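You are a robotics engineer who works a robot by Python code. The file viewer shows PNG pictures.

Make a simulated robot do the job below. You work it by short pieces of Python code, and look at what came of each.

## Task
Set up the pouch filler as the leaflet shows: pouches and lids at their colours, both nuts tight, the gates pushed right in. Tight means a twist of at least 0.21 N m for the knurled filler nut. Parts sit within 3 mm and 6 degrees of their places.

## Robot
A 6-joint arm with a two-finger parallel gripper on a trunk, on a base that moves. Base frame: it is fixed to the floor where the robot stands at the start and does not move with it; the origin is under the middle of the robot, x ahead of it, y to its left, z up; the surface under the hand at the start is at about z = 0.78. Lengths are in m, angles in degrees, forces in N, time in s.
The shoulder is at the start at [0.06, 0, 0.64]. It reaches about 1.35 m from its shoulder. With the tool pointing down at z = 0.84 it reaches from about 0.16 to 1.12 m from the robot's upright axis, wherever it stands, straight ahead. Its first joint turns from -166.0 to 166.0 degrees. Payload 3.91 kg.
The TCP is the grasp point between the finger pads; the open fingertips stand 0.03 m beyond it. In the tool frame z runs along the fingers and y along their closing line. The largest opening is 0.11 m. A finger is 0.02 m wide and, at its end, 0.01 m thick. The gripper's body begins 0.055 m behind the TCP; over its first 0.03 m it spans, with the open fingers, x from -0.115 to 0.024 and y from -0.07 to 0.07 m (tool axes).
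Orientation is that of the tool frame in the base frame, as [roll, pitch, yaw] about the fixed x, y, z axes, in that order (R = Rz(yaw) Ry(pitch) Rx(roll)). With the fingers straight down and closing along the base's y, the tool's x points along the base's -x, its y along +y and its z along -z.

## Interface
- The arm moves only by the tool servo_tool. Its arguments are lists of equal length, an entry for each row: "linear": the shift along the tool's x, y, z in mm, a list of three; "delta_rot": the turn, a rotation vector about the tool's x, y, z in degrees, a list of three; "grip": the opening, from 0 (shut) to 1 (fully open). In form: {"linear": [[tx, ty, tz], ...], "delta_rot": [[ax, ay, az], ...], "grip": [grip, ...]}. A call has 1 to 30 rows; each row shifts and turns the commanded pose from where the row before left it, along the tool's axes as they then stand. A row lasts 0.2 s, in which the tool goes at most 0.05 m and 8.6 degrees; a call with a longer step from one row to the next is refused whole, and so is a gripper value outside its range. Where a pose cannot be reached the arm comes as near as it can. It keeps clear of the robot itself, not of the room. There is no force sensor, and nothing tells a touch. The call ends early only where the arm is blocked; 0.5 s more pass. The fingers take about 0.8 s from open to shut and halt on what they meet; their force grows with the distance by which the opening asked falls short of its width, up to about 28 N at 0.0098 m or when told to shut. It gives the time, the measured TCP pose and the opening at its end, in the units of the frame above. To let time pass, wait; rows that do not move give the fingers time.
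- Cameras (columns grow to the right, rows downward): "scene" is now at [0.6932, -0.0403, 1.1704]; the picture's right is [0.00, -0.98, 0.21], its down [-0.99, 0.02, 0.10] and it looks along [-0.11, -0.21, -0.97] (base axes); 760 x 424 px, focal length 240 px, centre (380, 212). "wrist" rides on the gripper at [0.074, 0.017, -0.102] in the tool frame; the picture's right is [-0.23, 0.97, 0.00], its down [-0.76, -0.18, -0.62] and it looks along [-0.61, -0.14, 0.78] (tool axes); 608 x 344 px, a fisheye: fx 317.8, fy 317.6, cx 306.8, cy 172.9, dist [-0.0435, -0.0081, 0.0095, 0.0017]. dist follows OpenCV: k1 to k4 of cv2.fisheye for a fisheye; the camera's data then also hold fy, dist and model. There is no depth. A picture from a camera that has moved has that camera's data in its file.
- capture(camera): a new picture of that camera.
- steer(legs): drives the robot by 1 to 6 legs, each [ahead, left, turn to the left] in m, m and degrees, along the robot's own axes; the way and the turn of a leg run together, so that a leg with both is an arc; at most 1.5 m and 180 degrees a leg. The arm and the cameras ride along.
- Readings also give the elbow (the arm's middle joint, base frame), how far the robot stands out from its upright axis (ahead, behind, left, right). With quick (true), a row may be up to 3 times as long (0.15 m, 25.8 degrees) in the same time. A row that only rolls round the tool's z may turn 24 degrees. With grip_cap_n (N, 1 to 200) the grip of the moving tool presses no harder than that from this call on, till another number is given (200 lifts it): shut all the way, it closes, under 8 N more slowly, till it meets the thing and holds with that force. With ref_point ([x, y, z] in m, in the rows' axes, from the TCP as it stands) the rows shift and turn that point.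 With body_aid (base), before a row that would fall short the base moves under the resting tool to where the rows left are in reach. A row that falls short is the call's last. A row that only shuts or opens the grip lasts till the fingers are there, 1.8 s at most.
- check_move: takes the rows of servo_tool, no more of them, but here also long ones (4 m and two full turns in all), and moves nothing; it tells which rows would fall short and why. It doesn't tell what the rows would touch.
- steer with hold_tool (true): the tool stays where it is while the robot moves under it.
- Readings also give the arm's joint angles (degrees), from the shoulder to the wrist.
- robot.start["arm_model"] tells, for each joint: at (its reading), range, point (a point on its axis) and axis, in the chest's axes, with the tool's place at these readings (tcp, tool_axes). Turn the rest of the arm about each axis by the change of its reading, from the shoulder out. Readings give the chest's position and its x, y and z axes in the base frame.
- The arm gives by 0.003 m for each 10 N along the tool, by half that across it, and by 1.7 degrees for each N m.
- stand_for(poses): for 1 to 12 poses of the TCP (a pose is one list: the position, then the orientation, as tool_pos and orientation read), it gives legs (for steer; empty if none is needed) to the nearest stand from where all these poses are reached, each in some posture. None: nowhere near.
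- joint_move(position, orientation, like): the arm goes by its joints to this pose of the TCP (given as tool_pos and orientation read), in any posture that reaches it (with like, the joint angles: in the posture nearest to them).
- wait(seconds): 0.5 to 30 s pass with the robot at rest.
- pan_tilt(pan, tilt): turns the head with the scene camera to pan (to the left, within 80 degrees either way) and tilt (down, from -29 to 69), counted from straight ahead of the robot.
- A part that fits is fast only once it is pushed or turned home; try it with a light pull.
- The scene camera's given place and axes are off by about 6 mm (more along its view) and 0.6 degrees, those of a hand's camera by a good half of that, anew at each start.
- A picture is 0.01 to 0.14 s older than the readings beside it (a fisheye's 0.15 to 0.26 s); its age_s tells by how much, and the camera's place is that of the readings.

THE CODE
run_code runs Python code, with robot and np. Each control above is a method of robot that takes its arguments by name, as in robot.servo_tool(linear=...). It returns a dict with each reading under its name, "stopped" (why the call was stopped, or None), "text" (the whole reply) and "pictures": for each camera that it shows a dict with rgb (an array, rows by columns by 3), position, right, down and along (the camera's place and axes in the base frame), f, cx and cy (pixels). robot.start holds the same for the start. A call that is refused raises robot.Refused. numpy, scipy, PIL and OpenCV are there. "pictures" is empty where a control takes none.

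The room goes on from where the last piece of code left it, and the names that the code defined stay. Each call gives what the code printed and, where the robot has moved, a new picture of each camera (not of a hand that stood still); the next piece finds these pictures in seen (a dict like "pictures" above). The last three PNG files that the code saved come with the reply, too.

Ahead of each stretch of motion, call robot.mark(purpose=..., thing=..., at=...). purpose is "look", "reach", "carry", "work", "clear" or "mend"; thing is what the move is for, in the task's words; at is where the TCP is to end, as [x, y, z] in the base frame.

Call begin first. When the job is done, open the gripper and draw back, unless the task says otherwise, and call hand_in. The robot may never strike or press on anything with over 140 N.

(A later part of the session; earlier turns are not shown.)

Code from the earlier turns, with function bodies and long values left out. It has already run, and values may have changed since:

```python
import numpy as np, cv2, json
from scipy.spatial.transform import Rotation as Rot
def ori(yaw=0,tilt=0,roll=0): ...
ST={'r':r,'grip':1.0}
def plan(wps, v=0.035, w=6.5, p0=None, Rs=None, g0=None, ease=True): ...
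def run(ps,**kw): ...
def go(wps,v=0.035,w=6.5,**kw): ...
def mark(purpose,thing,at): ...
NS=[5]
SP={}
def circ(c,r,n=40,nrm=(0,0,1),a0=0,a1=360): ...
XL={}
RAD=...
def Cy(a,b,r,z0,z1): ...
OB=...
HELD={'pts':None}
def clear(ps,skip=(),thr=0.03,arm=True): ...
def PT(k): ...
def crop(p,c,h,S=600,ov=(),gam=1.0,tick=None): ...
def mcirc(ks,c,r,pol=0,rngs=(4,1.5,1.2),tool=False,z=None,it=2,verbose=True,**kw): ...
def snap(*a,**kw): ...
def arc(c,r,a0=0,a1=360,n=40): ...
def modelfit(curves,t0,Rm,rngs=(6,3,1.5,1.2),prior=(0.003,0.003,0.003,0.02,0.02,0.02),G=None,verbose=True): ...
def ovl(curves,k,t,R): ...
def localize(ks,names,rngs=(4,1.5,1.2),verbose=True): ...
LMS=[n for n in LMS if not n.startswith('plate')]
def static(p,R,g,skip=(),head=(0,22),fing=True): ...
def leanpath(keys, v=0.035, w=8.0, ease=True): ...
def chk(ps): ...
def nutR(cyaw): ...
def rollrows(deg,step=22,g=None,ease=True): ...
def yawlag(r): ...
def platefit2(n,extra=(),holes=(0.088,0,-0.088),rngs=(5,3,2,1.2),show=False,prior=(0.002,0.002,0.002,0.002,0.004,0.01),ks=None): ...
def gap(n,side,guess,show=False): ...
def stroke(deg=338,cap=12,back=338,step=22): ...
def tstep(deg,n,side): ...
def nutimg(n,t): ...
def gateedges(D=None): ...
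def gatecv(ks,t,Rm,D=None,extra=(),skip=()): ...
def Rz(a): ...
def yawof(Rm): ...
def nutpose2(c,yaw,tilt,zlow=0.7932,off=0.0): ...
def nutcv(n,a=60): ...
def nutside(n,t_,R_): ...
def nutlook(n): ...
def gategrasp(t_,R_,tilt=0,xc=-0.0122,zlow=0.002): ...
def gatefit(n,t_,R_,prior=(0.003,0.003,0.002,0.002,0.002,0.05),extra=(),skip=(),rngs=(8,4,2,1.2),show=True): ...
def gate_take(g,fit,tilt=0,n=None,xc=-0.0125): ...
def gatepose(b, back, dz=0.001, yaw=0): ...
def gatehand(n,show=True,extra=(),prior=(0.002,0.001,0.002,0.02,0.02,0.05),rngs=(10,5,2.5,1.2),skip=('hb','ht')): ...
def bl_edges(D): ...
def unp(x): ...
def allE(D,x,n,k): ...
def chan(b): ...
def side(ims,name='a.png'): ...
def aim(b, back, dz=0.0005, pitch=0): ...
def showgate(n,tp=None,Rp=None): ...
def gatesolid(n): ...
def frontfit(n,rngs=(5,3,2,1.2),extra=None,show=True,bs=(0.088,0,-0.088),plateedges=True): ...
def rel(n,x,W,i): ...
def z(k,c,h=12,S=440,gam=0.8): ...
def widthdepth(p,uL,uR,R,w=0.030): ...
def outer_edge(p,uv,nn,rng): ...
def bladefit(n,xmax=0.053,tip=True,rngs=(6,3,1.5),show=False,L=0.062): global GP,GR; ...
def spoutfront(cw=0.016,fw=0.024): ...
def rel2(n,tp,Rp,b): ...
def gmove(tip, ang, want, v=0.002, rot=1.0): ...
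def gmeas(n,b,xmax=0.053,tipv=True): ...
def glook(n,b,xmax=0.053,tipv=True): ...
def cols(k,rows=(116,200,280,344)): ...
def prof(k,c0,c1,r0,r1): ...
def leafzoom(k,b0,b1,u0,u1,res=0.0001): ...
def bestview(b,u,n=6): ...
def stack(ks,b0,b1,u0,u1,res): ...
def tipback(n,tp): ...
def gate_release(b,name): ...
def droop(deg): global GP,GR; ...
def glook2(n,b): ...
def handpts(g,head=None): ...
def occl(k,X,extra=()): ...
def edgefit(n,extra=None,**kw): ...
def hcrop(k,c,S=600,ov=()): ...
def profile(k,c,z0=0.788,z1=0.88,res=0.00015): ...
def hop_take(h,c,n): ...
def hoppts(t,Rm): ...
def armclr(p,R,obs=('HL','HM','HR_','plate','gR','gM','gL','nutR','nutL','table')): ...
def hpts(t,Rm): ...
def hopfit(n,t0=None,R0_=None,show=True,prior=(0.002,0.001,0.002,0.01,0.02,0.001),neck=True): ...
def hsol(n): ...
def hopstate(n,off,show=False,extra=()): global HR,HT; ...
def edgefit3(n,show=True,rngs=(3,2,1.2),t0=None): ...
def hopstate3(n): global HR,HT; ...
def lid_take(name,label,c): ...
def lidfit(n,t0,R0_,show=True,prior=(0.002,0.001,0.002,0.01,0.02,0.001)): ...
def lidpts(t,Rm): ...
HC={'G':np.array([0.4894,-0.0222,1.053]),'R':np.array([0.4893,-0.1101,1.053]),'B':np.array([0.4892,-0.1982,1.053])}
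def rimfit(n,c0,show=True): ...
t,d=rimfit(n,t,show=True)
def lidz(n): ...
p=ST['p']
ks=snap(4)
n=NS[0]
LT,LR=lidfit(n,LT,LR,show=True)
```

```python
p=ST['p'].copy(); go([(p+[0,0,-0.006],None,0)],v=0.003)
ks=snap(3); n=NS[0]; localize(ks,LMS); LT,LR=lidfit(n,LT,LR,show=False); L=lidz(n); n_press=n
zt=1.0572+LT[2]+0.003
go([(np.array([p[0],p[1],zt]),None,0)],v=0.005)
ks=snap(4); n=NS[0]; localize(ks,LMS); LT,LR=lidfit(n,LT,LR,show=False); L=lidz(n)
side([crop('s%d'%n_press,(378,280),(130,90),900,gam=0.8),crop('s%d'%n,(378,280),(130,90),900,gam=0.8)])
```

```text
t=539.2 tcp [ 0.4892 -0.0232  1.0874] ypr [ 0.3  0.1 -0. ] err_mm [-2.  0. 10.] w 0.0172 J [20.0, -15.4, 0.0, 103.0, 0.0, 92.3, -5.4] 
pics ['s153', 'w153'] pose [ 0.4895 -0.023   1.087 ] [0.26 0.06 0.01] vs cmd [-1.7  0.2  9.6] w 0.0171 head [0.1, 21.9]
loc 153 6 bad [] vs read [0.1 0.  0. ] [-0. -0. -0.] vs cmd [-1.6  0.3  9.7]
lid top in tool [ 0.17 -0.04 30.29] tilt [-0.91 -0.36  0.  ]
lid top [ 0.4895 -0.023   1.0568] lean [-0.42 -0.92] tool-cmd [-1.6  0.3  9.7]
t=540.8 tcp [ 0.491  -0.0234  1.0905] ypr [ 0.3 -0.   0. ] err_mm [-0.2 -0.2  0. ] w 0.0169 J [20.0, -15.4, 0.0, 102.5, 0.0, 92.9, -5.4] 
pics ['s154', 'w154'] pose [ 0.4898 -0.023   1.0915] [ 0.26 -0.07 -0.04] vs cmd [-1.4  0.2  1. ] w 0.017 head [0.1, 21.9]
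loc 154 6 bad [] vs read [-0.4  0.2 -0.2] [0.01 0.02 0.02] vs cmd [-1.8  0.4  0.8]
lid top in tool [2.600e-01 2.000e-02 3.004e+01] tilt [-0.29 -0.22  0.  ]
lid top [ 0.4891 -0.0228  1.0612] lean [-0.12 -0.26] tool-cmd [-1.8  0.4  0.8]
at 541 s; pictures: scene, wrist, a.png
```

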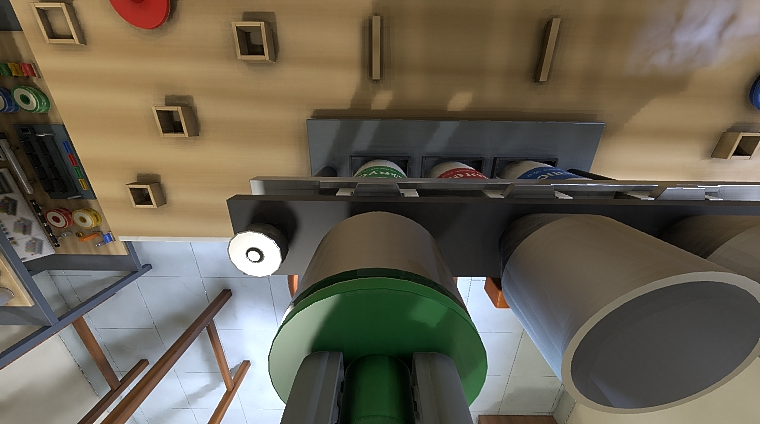

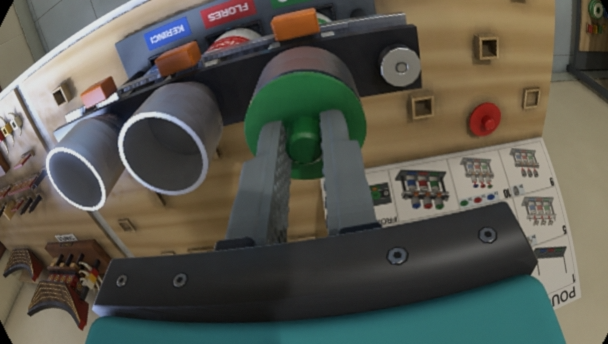

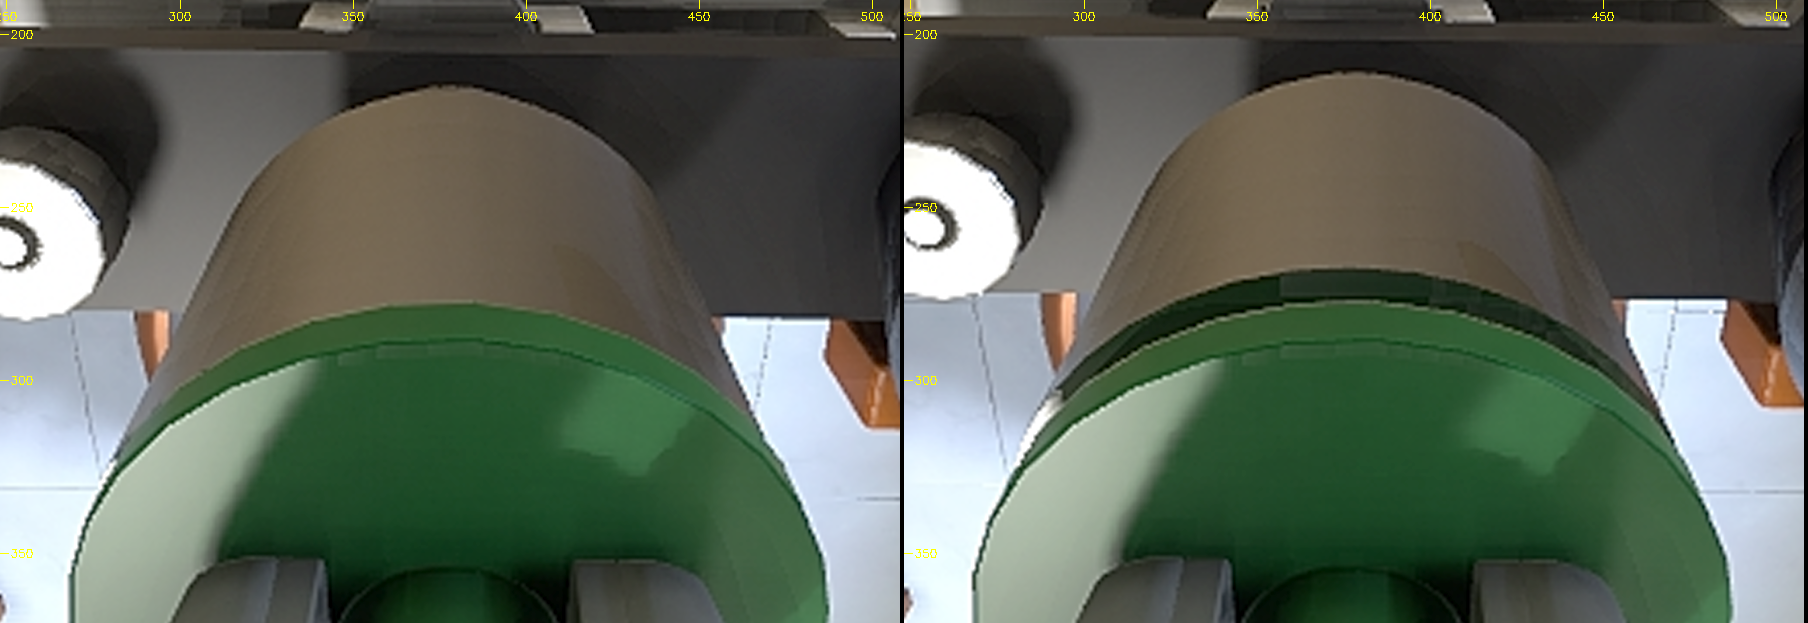

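```python
p=ST['p'].copy(); go([(p+[0.0001,0.0003,-0.0068],None,0)],v=0.004)
ks=snap(3); n=NS[0]; localize(ks,LMS); LT,LR=lidfit(n,LT,LR,show=False); L=lidz(n)
HELD['pts']=None; OB['LG']=Cy(0.4894,-0.0224,0.030,1.053,1.057); OB['KG']=Cy(0.4894,-0.0224,0.009,1.057,1.074)
p=ST['p'].copy(); c=XL['lidB'].copy(); tg=np.array([c[0],c[1],0.8358+0.021])
g0=ST['grip']; ST['grip']=0.33
ps1=plan([(p+[0,0,0.032],None,0.33)],v=0.022,ease=False); p1=ps1[-1][0]
ps2=leanpath([(p1,0,0,0,0.33),(p1+[0.025,-0.045,0.008],0,0,0,0.33),((0.585,-0.29,1.075),0,0,0,0.33),(tg+[-0.001,0.016,0.06],0,0,0,0.33),(tg,0,0,0,0.33)],v=0.04)
clear(ps1+ps2,skip=(),thr=0.06); chk(ps1+ps2); ST['grip']=g0
```

```text
t=542.1 tcp [ 0.4892 -0.0235  1.0876] ypr [0.3 0.1 0. ] err_mm [-2.1 -0.6  3.9] w 0.017 J [20.0, -15.5, 0.0, 103.0, 0.0, 92.4, -5.4] 
pics ['s155', 'w155'] pose [ 0.4897 -0.0225  1.0873] [ 0.25 -0.02 -0.04] vs cmd [-1.6  0.4  3.6] w 0.017 head [0.1, 21.9]
loc 155 6 bad [] vs read [-0.2 -0.  -0.2] [-0.01  0.02  0.  ] vs cmd [-1.8  0.4  3.4]
lid top in tool [ 2.200e-01 -2.000e-02  3.004e+01] tilt [-0.36  0.01  0.  ]
lid top [ 0.4892 -0.0226  1.057 ] lean [ 0.04 -0.31] tool-cmd [-1.8  0.4  3.4]
rows 18 endq [ 57.  15.  94.   0.  70. -42.] fing-LG 5@0; fing-lidB 7@17; fing-HL 9@0; fing-KG 9@0; fing-HM 30@0; fing-table 35@17; fing-HR_ 38@6
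every row is in reach
at 543 s; pictures: scene, wrist
```

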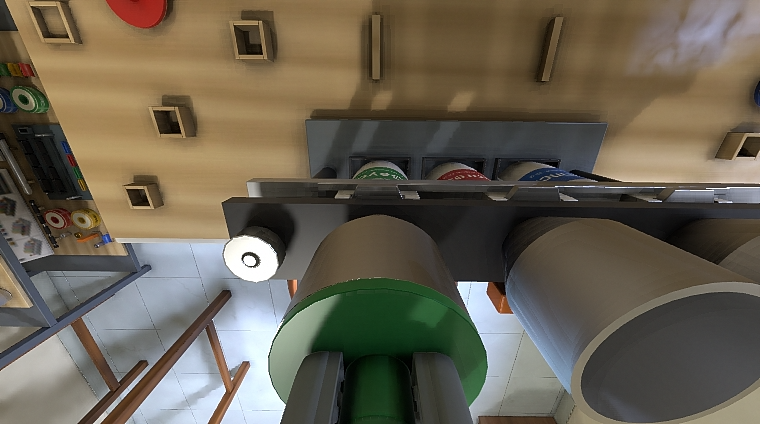

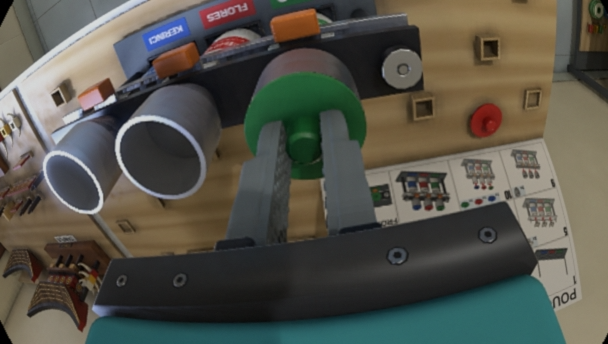

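```python
mark('clear','green lid',p+[0,0,0.032])
run([(p+[0,0,0.003],ST['R'],0.33),(p+[0,0,0.003],ST['R'],0.33)])
if ST['r']['grip_width']>0.028:
    run(plan([(p1,None,0.33)],v=0.022,ease=False)); mark('reach','blue lid',[c[0],c[1],0.8358]); run(ps2)
    ks=snap(4); n=NS[0]; LMS.remove('lidB'); localize(ks,LMS)
    c2=mcirc(ks,c,RAD['lidB']); print(c2-c)
    side([crop(ks[0],(380,300),(150,120),900,[circ(c2,0.0298,60)],gam=0.7),crop(ks[1],(305,110),(110,88),900,[circ(c2,0.0298,60)],gam=0.7)])
```

```text
t=543.2 tcp [ 0.4894 -0.0234  1.0876] ypr [ 0.3 -0.   0. ] err_mm [-1.9 -0.5  0.9] w 0.036 J [20.0, -15.4, 0.0, 103.0, 0.0, 92.5, -5.4] 
t=544.2 tcp [ 0.4889 -0.021   1.115 ] ypr [ 0.3 -0.   0. ] err_mm [-2.4  1.9 -0.7] w 0.036 J [19.8, -15.1, 0.0, 99.7, 0.0, 95.4, -5.2] 
t=548.5 tcp [ 0.5932 -0.4793  0.8594] ypr [ 0.2  0.2 -0.1] err_mm [-2.1 -2.3  2.6] w 0.036 J [57.7, 14.3, 0.0, 94.8, 0.1, 70.4, -43.1] 
pics ['s156', 'w156'] pose [ 0.5932 -0.4784  0.8593] [ 0.19  0.19 -0.14] vs cmd [-2.  -1.5  2.5] w 0.036 head [0.1, 21.9]
loc 156 0 bad [] vs read [0. 0. 0.] [0. 0. 0.] vs cmd [-2.  -1.5  2.5]
[ 0.5956 -0.4769  0.8038] [[-0.2, -0.0], [-0.1, 0.0]] [('s156', np.float64(29.87), 0.25), ('w156', np.float64(30.11), 0.29)]
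[3.37816614e-04 2.02394786e-05 2.86371785e-05]
at 549 s; pictures: scene, wrist, a.png
```

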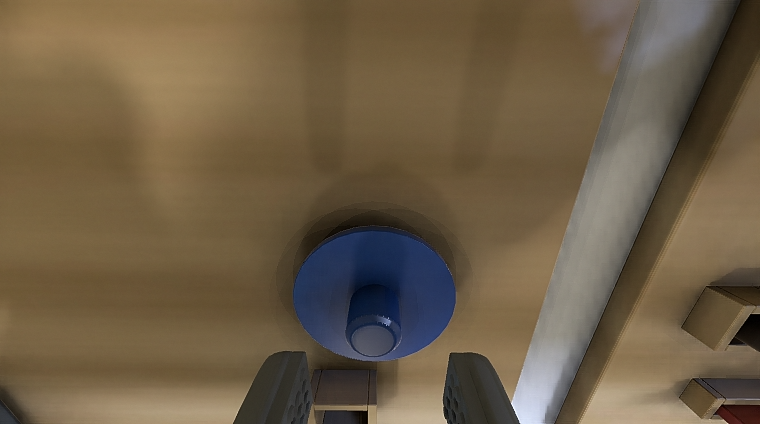

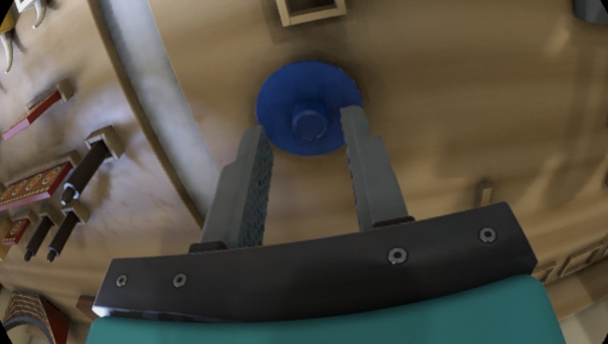

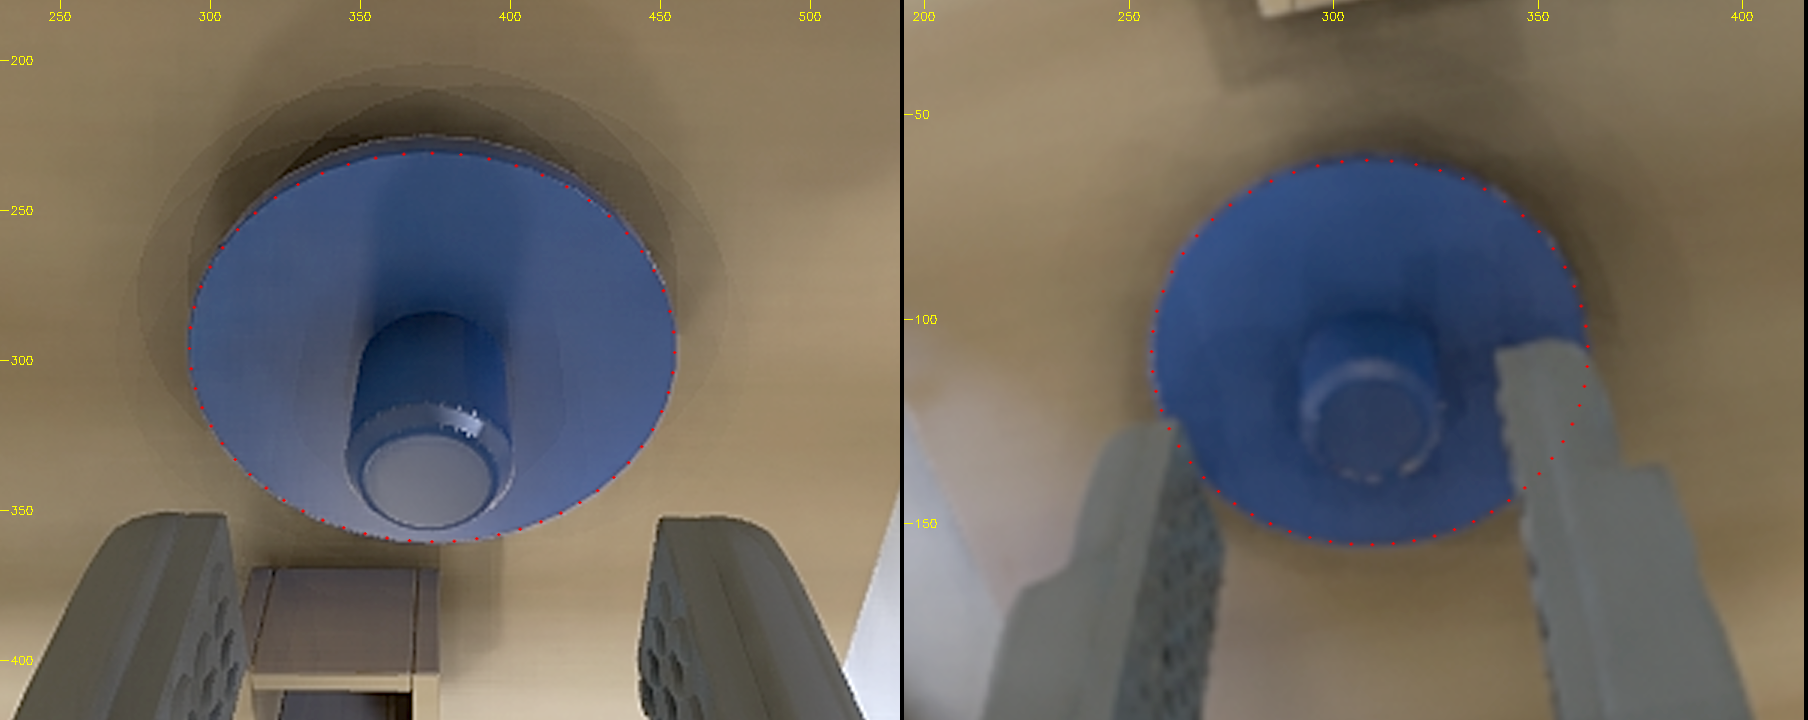

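```python
n=lid_take('lidB','blue lid',c2+[-0.0004,-0.0006,0])
LT,LR=lidfit(n,np.array([0,0,0.032]),np.eye(3))
HELD['pts']=lidpts(LT,LR)
p=ST['p']; tg=HC['B']+[0.0012,-0.001,LT[2]+0.012+0.007]
ps=leanpath([(p,0,0,0,0),(p+[0,0,0.025],0,0,0,0),((0.575,-0.40,1.03),0,0,0,0),((0.53,-0.28,1.125),0,0,0,0),((0.494,-0.208,1.126),0,0,0,0),(tg,0,0,0,0)],v=0.034)
clear(ps,thr=0.06)
```

```text
t=550.7 tcp [ 0.5972 -0.4762  0.8356] ypr [ 0.2 -0.   0.1] err_mm [ 0.1 -0.2  2.3] w 0.031 J [57.3, 15.1, 0.0, 96.3, 0.0, 68.4, -42.7] 
t=552.3 tcp [ 0.5971 -0.4764  0.8359] ypr [ 0.2  0.1 -0.4] err_mm [-0.1 -0.3  2.6] w 0.0168 J [57.3, 15.0, 0.0, 96.4, -0.2, 68.0, -42.6] 
pics ['s157', 'w157'] pose [ 0.5971 -0.4756  0.8358] [ 0.2  0.1 -0.4] vs cmd [-0.1  0.5  2.5] w 0.0168 head [0.1, 21.9]
fit dx [-0.31  0.14 -0.39] [ 0.22  2.88 -0.  ] [('s157', 49, -0.0, 0.37), ('w157', 22, 0.1, 0.31)]
lid top in tool [-0.31  0.14 31.61] tilt [ 0.22  2.88 -0.  ]
rows 16 endq [ 41. -10.  97.   0.  93. -26.] held-table 5@0; held-HR_ 6@15; fing-table 19@0; fing-HR_ 21@15; held-HM 33@15; fing-HM 53@15
at 553 s; pictures: scene, wrist, a.png
```

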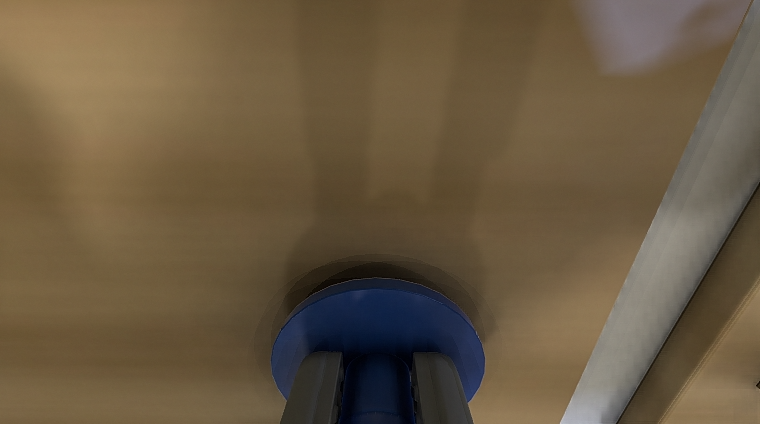

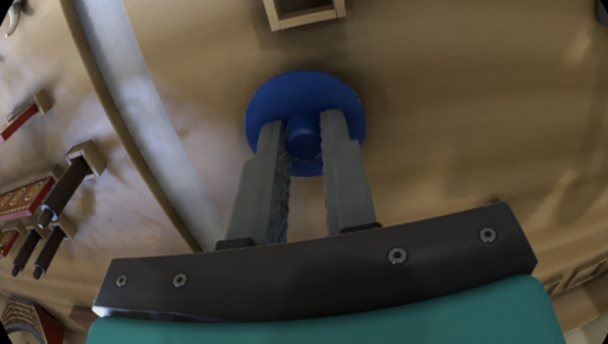

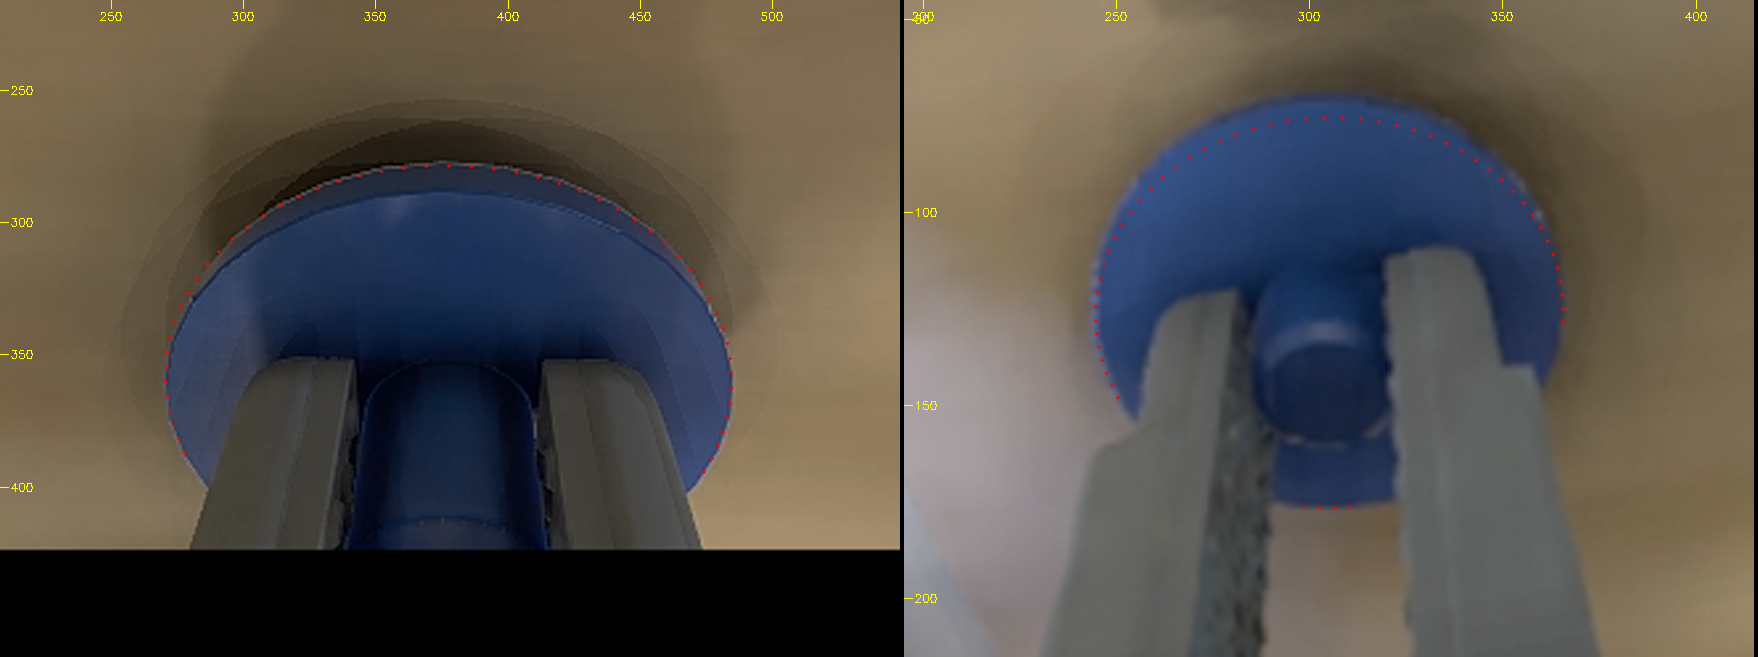

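```python
def lidfit(n,t0,R0_,show=True,prior=(0.002,0.001,0.002,0.006,0.006,0.001),rngs=(2.5,1.6,1.2)):
    s_,w_='s%d'%n,'w%d'%n; cv=[]; T,R=SP[n]; kn=T+R@t0; ex=[Cy(kn[0],kn[1],0.0098,kn[2],kn[2]+0.017)]
    for k,z,a0,a1,m in((s_,0,0,360,90),(s_,0.004,150,210,24),(w_,0,75,285,60),(w_,0.004,-30,50,24)):
        X,Tn=arc([0,0,z],0.0298,a0,a1,m); ok=~occl(k,T+(t0+X@R0_.T)@R.T,ex)
        if ok.sum()>3: cv.append((k,(X[ok],Tn[ok])))
    t,Rm=modelfit(cv,t0,R0_,rngs=rngs,prior=prior,G=PT,verbose=show)
    print('lid top in tool',(t*1000).round(2),'tilt',np.degrees(Rot.from_matrix(Rm).as_rotvec()).round(2))
    if show: side([crop(PT(s_),(378,320),(170,104),900,[ovl(cv,s_,t,Rm)],gam=0.8),crop(PT(w_),(305,130),(110,85),850,[ovl(cv,w_,t,Rm)],gam=0.7)])
    return t,Rm
lidfit(149,np.array([0.0003,0,0.0317]),np.eye(3),show=False)
LT,LR=lidfit(n,np.array([0.0014,0,0.0318]),np.eye(3))
HELD['pts']=lidpts(LT,LR)
tg=HC['B']+[0.0012+LT[0],-0.001,LT[2]+0.012+0.007]
ps=leanpath([(p,0,0,0,0),(p+[0,0,0.025],0,0,0,0),((0.575,-0.40,1.03),0,0,0,0),((0.53,-0.28,1.125),0,0,0,0),((0.495,-0.208,1.126),0,0,0,0),(tg,0,0,0,0)],v=0.034)
clear(ps,thr=0.06)
```

```text
lid top in tool [ 0.31  0.05 31.63] tilt [ 0.02 -0.18  0.  ]
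fit dx [-0.47  0.08 -0.37] [0.05 0.03 0.  ] [('s157', 50, -0.1, 0.19), ('s157', 24, 0.1, 0.15), ('w157', 18, 0.3, 0.38), ('w157', 17, 0.0, 0.16)]
lid top in tool [ 0.93  0.08 31.43] tilt [0.05 0.03 0.  ]
rows 16 endq [ 41. -10.  97.   0.  93. -26.] held-table 6@0; held-HR_ 7@15; fing-table 19@0; fing-HR_ 20@15; held-HM 33@15; fing-HM 53@15
at 553 s; pictures: a.png
```

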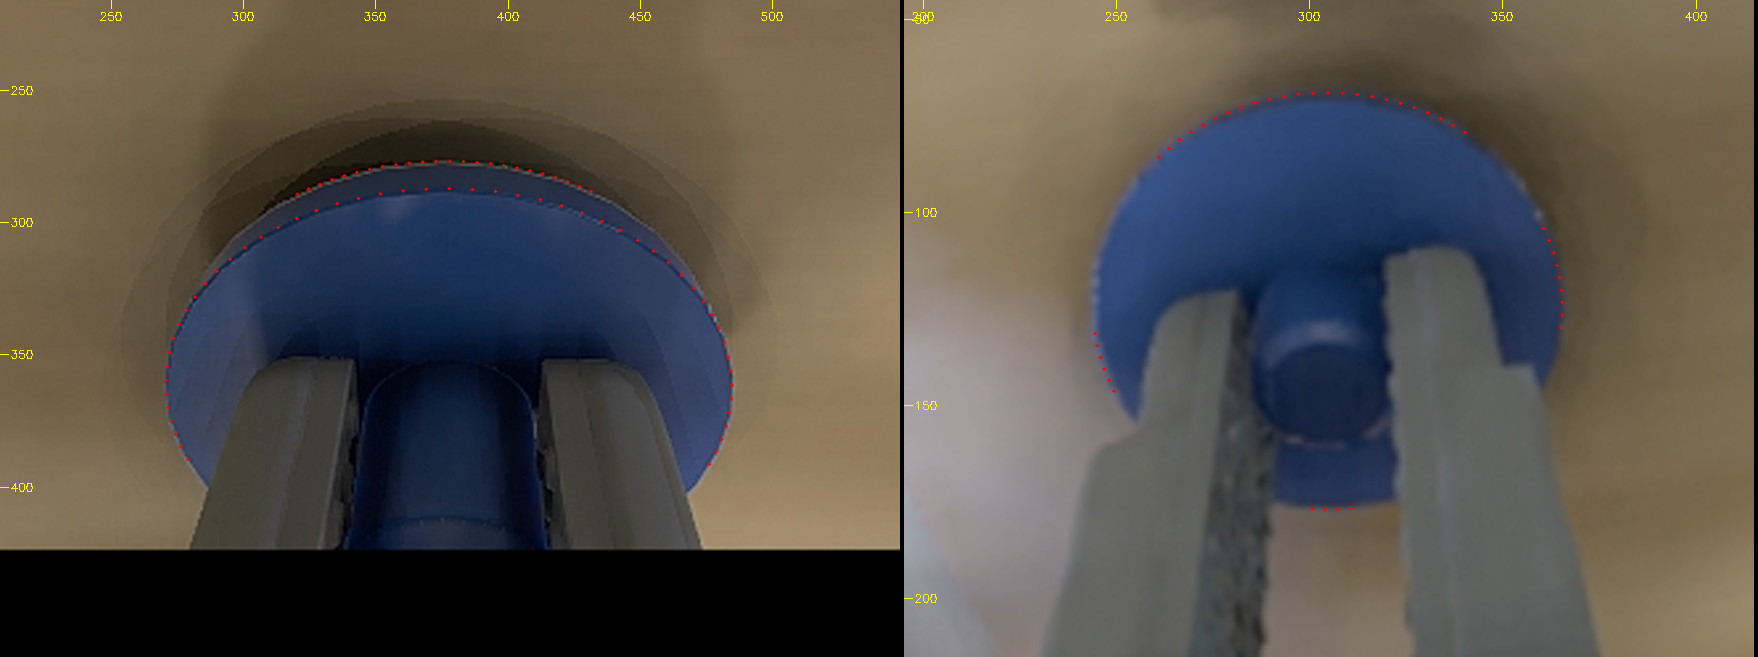

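```python
mark('carry','blue lid',HC['B']+[0.001,0,0.0354]); run(ps)
ks=snap(4); n=NS[0]; localize(ks,LMS); LT,LR=lidfit(n,LT,LR,show=False); t,d=rimfit(n,HC['B'])
```

```text
t=556.4 tcp [ 0.4889 -0.1991  1.1043] ypr [ 0.1  0.1 -0. ] err_mm [-2.4  0.1  0.9] w 0.0168 J [41.4, -10.7, 0.0, 97.1, 0.1, 93.3, -26.7] 
pics ['s158', 'w158'] pose [ 0.4889 -0.1988  1.1051] [ 0.13  0.12 -0.05] vs cmd [-2.4  0.4  1.6] w 0.0168 head [0.1, 21.9]
loc 158 9 bad [] vs read [ 0.2 -0.1 -0. ] [-0.01 -0.01 -0.01] vs cmd [-2.2  0.3  1.6]
lid top in tool [ 1.16 -0.04 31.33] tilt [-0.29 -0.04 -0.  ]
fit dx [-0.37  0.05  0.42] [ 0.   -0.02  0.  ] [('s158', 41, 0.0, 0.18), ('s158', 50, 0.0, 0.14), ('w158', 4, 0.2, 0.21), ('w158', 38, 0.0, 0.15)]
rim [ 0.4888 -0.1982  1.0534] plug-rim mm [-0.8  -0.78  8.29] lid lean [-0.17 -0.22]
at 557 s; pictures: scene, wrist, b.png
```

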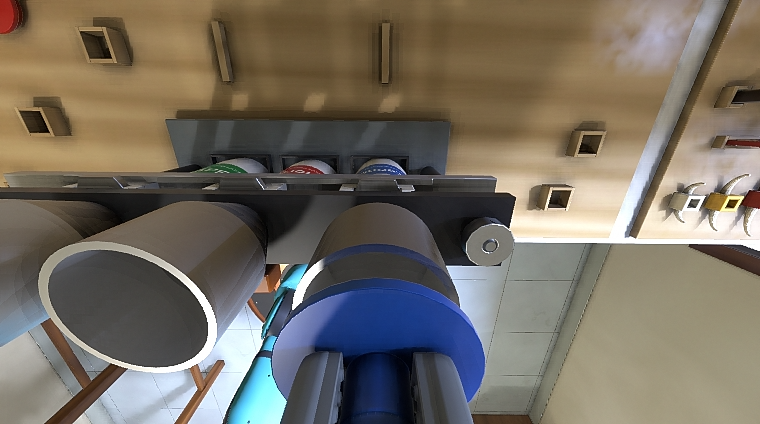

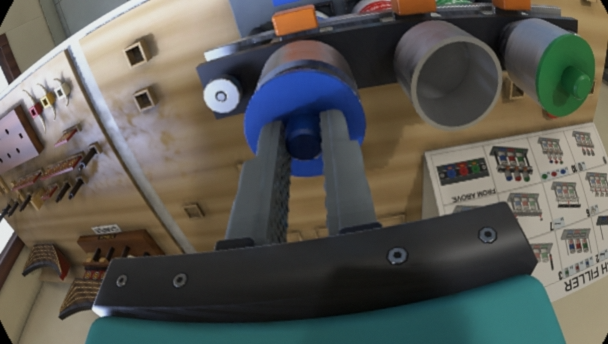

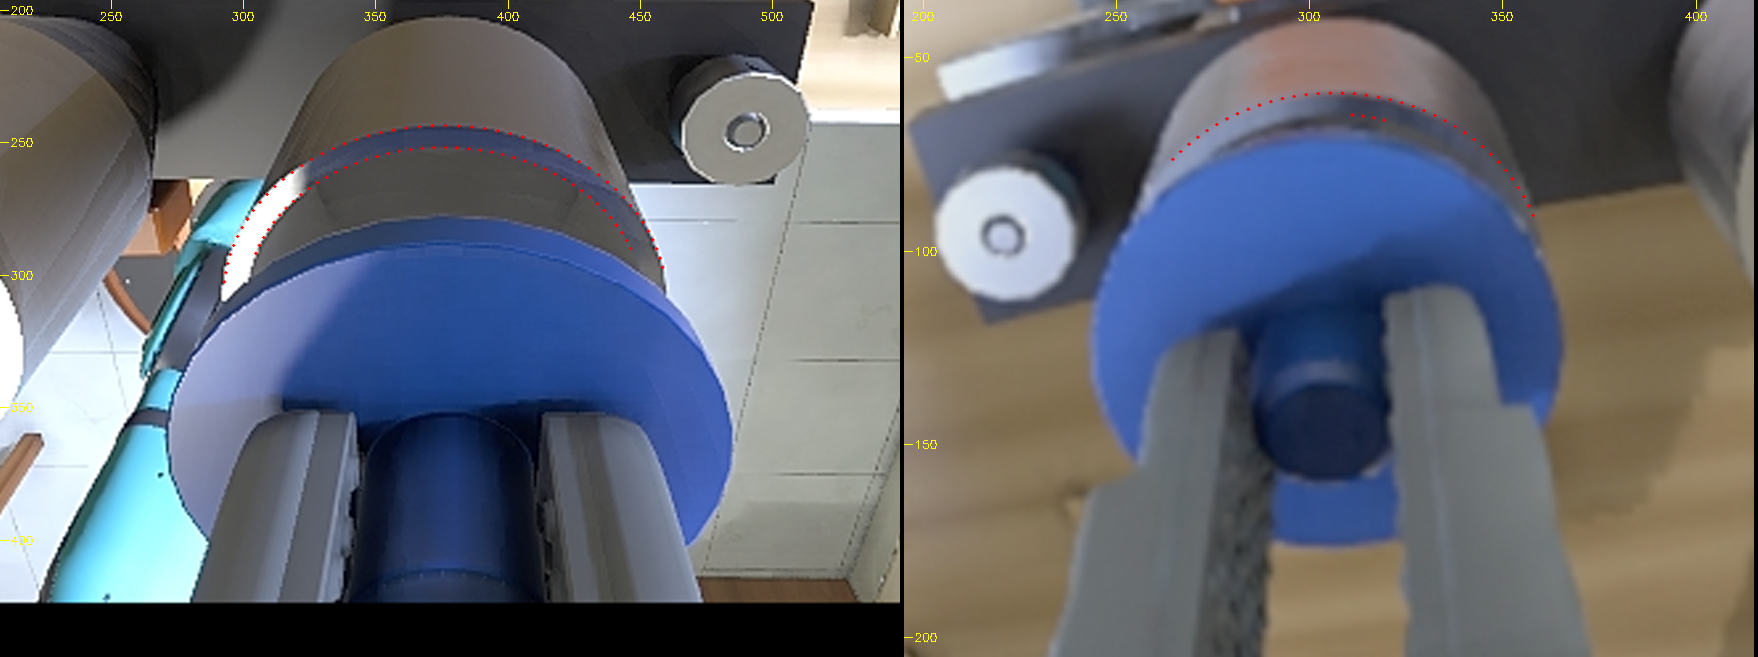

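```python
p=ST['p']; go([(p+[0.0008,0.0004,-0.0064],None,0)],v=0.004)
ks=snap(4); n=NS[0]; localize(ks,LMS); LT,LR=lidfit(n,LT,LR,show=False); t,d=rimfit(n,t,show=False)
```

```text
t=557.7 tcp [ 0.4905 -0.1988  1.0987] ypr [ 0.1  0.1 -0. ] err_mm [-1.6  0.   1.7] w 0.0168 J [41.3, -10.7, 0.0, 97.7, 0.1, 92.7, -26.6] 
pics ['s159', 'w159'] pose [ 0.491  -0.1975  1.0987] [ 0.15  0.12 -0.03] vs cmd [-1.1  1.3  1.7] w 0.0168 head [0.1, 21.9]
loc 159 9 bad [] vs read [ 0.1 -0.3 -0. ] [-0.02 -0.   -0.01] vs cmd [-1.   1.   1.7]
lid top in tool [ 1.17 -0.05 31.35] tilt [-0.37 -0.06 -0.  ]
rim [ 0.4893 -0.198   1.053 ] plug-rim mm [0.73 0.19 2.39] lid lean [-0.18 -0.32]
at 558 s; pictures: scene, wrist
```

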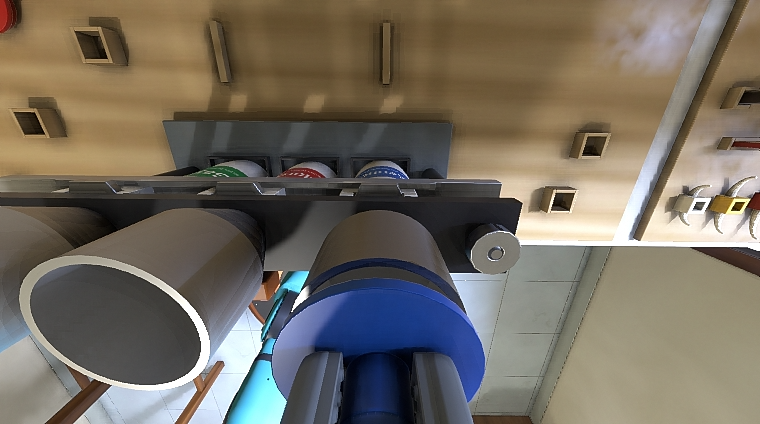

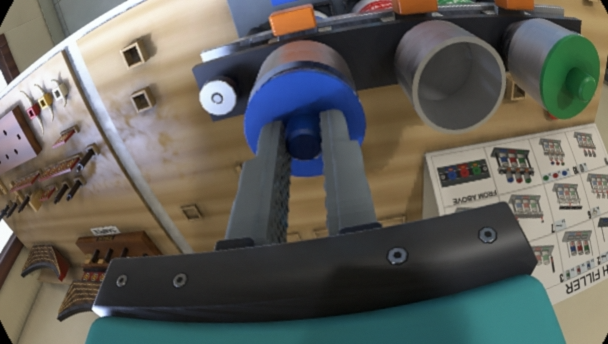

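```python
p=ST['p']; go([(p+[-0.0004,-0.0001,-0.0015],None,0),(p+[-0.0004,-0.0001,-0.0062],None,0)],v=0.003)
ks=snap(4); n=NS[0]; localize(ks,LMS); LT,LR=lidfit(n,LT,LR,show=False); L=lidz(n)
if L[2]<1.0628:
    mark('work','blue lid',HC['B']+[0.001,0,0.0354])
    p=ST['p']; go([(p+[0,0,1.057-L[2]-0.004],None,0)],v=0.003)
    ks=snap(4); n=NS[0]; localize(ks,LMS); LT,LR=lidfit(n,LT,LR,show=True); L=lidz(n)
```

```text
t=559.6 tcp [ 0.49   -0.1994  1.0921] ypr [ 0.1  0.1 -0. ] err_mm [-1.7 -0.5  1.3] w 0.0168 J [41.3, -10.8, 0.0, 98.5, 0.1, 92.0, -26.6] 
pics ['s160', 'w160'] pose [ 0.4902 -0.1985  1.0926] [ 0.16  0.13 -0.06] vs cmd [-1.6  0.4  1.7] w 0.0168 head [0.1, 21.9]
loc 160 9 bad [] vs read [0.  0.3 0.1] [ 0.01 -0.01  0.01] vs cmd [-1.5  0.7  1.9]
lid top in tool [ 1.16 -0.05 31.38] tilt [-0.35 -0.05 -0.  ]
lid top [ 0.4891 -0.1983  1.0613] lean [-0.18 -0.31] tool-cmd [-1.5  0.7  1.9]
t=561.1 tcp [ 0.4905 -0.1993  1.0886] ypr [ 0.1  0.2 -0. ] err_mm [-1.2 -0.4  6.1] w 0.0168 J [41.4, -10.8, 0.0, 99.0, 0.1, 91.5, -26.7] 
pics ['s161', 'w161'] pose [ 0.4902 -0.1984  1.0889] [ 0.11  0.22 -0.05] vs cmd [-1.5  0.5  6.4] w 0.0168 head [0.1, 21.9]
loc 161 9 bad [] vs read [-0.   0.1 -0.2] [-0.01  0.01  0.01] vs cmd [-1.5  0.6  6.2]
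fit dx [-0.    0.02 -0.07] [-0.08  0.11 -0.  ] [('s161', 52, 0.0, 0.12), ('s161', 24, -0.0, 0.23), ('w161', 18, -0.4, 0.39), ('w161', 20, 0.1, 0.64)]
lid top in tool [ 1.150e+00 -3.000e-02  3.131e+01] tilt [-0.43  0.06  0.  ]
lid top [ 0.4892 -0.1984  1.0574] lean [-0.16 -0.36] tool-cmd [-1.5  0.6  6.2]
at 562 s; pictures: scene, wrist, a.png
```

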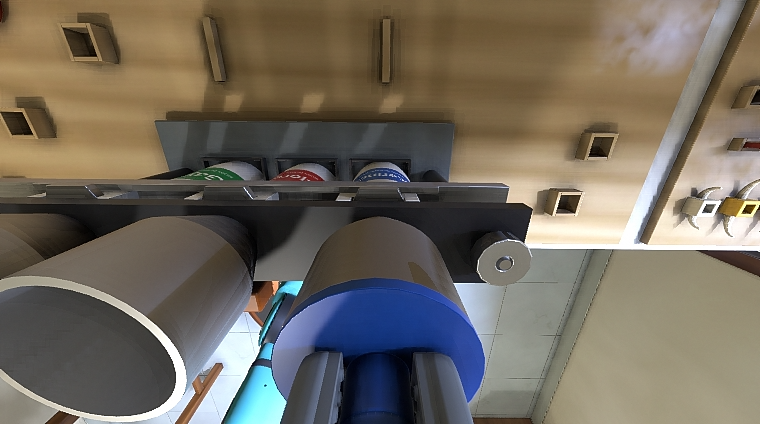

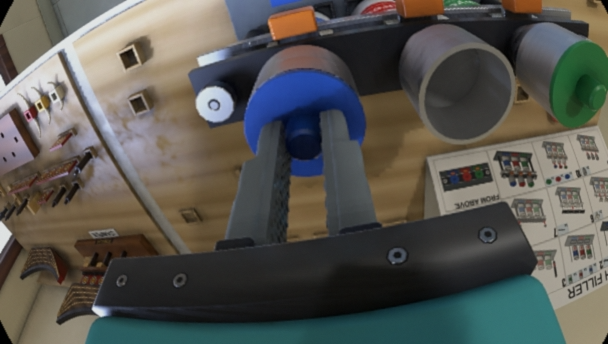

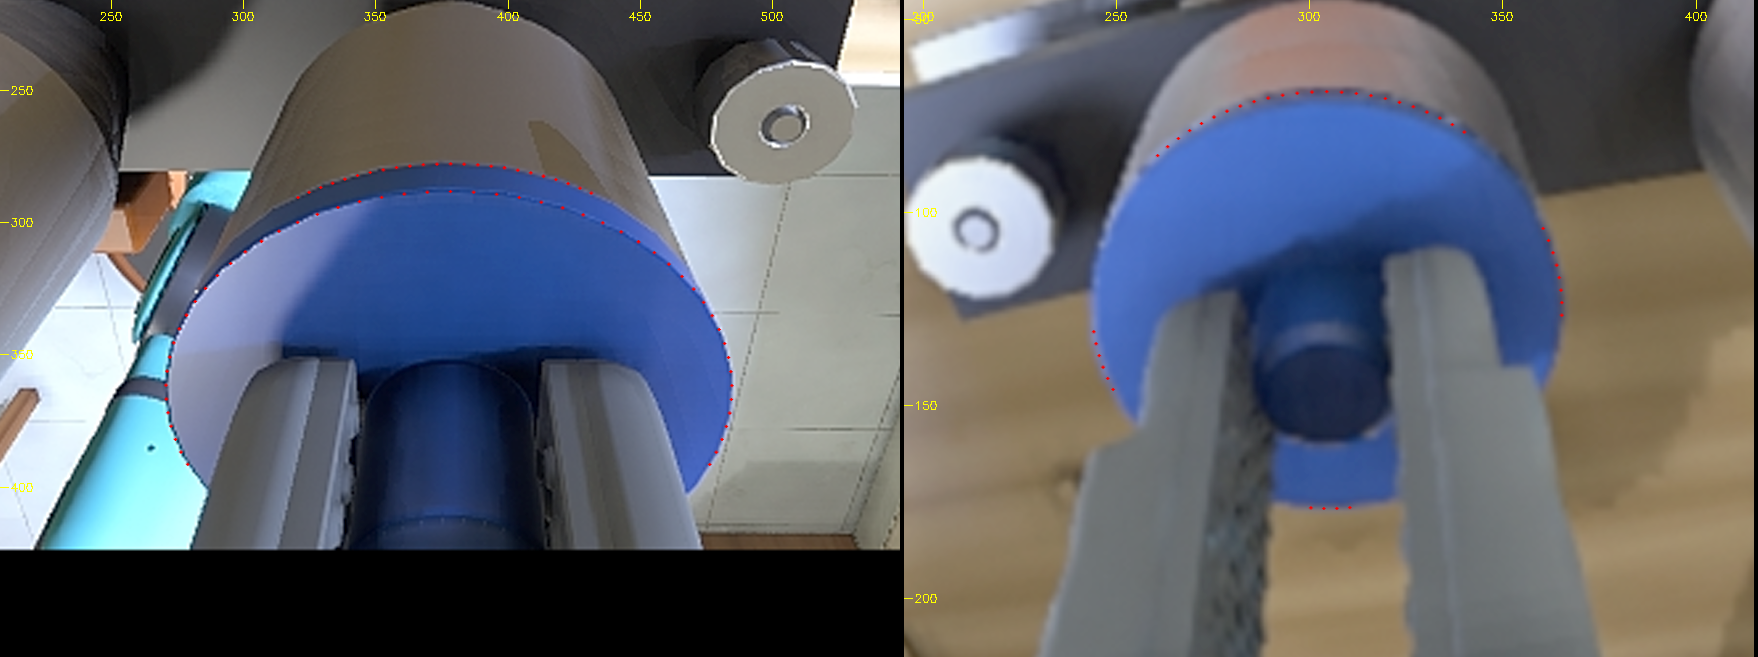

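```python
c=XL['lidR'].copy()
for yw in(-90,-75,-60,-45,45,60,75,90):
    print(yw,[(round(x[0]*1000),x[1],x[2]) for x in static(c+[0,0,0.032],ori(yw),0.33,skip=('lidR',))])
HELD['pts']=None; OB['LB']=Cy(0.4892,-0.1984,0.030,1.053,1.057); OB['KB']=Cy(0.4892,-0.1984,0.009,1.057,1.074)
p=ST['p'].copy(); tg=np.array([c[0],c[1],0.8358+0.020]); yw=-60
g0=ST['grip']; ST['grip']=0.33
ps1=plan([(p+[0,0,0.036],None,0.33)],v=0.022,ease=False); p1=ps1[-1][0]
ps2=leanpath([(p1,0,0,0,0.33),(p1+[0.03,0.045,0.010],0,0,-4,0.33),((0.60,0.05,1.085),0,0,yw*0.55,0.33),(tg+[-0.008,-0.016,0.06],0,0,yw,0.33),(tg,0,0,yw,0.33)],v=0.04)
clear(ps1+ps2,skip=(),thr=0.06); chk(ps1+ps2); ST['grip']=g0
```

```text
-90 [(30, 'fing', 'leaflet'), (48, 'body', 'leaflet'), (53, 'head', 'holderA')]
-75 [(28, 'fing', 'leaflet'), (37, 'head', 'leaflet'), (44, 'body', 'leaflet')]
-60 [(21, 'head', 'leaflet'), (29, 'fing', 'leaflet'), (35, 'neck', 'leaflet')]
-45 [(9, 'head', 'leaflet'), (19, 'neck', 'leaflet'), (31, 'fing', 'leaflet')]
45 [(8, 'head', 'leaflet'), (19, 'neck', 'leaflet'), (31, 'fing', 'leaflet')]
60 [(19, 'head', 'leaflet'), (29, 'fing', 'leaflet'), (35, 'neck', 'leaflet')]
75 [(28, 'fing', 'leaflet'), (35, 'head', 'leaflet'), (44, 'body', 'leaflet')]
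90 [(30, 'fing', 'leaflet'), (48, 'body', 'leaflet'), (55, 'head', 'leaflet')]
rows 18 endq [ -4.   7. 105.   0.  68.  79.] fing-LB 5@0; fing-lidR 6@17; fing-HR_ 9@0; fing-KB 9@0; head-leaflet 30@17; fing-HM 32@0; fing-table 34@17; fing-leaflet 39@17; fing-leaffoot 41@17; fing-LG 43@7; neck-leaflet 45@17; fing-HL 45@7; body-leaflet 54@17; fing-KG 60@7
every row is in reach
at 562 s; pictures: scene, wrist
```

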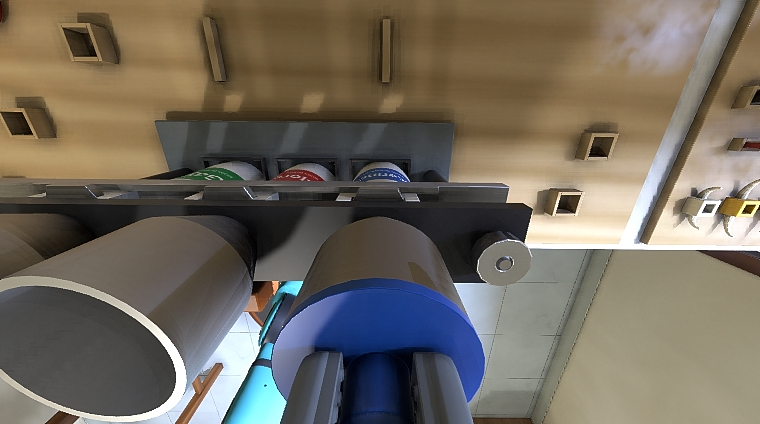

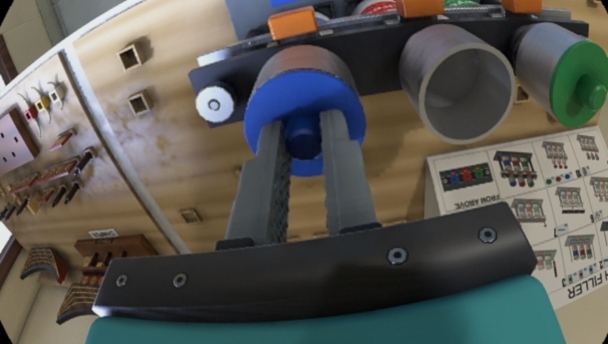

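```python
yw=-75
ps2=leanpath([(p1,0,0,0,0.33),(p1+[0.03,0.045,0.010],0,0,-4,0.33),((0.60,0.05,1.085),0,0,yw*0.55,0.33),(tg+[-0.008,-0.016,0.06],0,0,yw,0.33),(tg,0,0,yw,0.33)],v=0.04)
mark('clear','blue lid',p1)
run([(p+[0,0,0.004],ST['R'],0.33),(p+[0,0,0.004],ST['R'],0.33)])
if ST['r']['grip_width']>0.028:
    run(plan([(p1,None,0.33)],v=0.022,ease=False)); clear(ps2,thr=0.04); mark('reach','red lid',[c[0],c[1],0.8358]); run(ps2)
    ks=snap(4); n=NS[0]; LMS.remove('lidR'); localize(ks,LMS)
    c2=mcirc(ks,c,RAD['lidR']); print(c2-c)
    side([crop(ks[0],(380,300),(150,120),900,[circ(c2,0.0298,60)],gam=0.7),crop(ks[1],(305,110),(110,88),900,[circ(c2,0.0298,60)],gam=0.7)])
```

```text
t=562.1 tcp [ 0.4915 -0.1983  1.0866] ypr [ 0.1  0.1 -0. ] err_mm [-0.2  0.6  0.1] w 0.0358 J [41.3, -10.8, 0.0, 99.0, 0.1, 91.5, -26.6] 
t=562.9 tcp [ 0.4906 -0.1987  1.1203] ypr [ 0.1  0.2 -0. ] err_mm [-1.1  0.2  1.8] w 0.0358 J [41.4, -10.4, 0.0, 95.2, 0.1, 94.8, -26.7] 
rows 16 endq [ -4.   7. 105.   0.  68.  94.] fing-lidR 6@15; fing-KB 17@0; fing-table 34@15; fing-LB 34@0; fing-HR_ 38@0; fing-leaflet 38@15
t=567.3 tcp [0.6685 0.222  0.8577] ypr [-74.6   0.3   0.2] err_mm [-1.8 -1.5  1.9] w 0.0358 J [-3.9, 6.7, 0.0, 104.9, -0.4, 68.1, 93.7] 
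pics ['s162', 'w162'] pose [0.6697 0.2226 0.8577] [-74.72   0.29   0.17] vs cmd [-0.6 -0.8  1.9] w 0.0358 head [0.1, 21.9]
loc 162 0 bad [] vs read [0. 0. 0.] [0. 0. 0.] vs cmd [-0.6 -0.8  1.9]
[0.6709 0.2239 0.8038] [[-0.1, -0.0], [-0.1, 0.0]] [('s162', np.float64(29.79), 0.12), ('w162', np.float64(29.8), 0.15)]
[0.0005484  0.00041748 0.00023716]
at 568 s; pictures: scene, wrist, a.png
```

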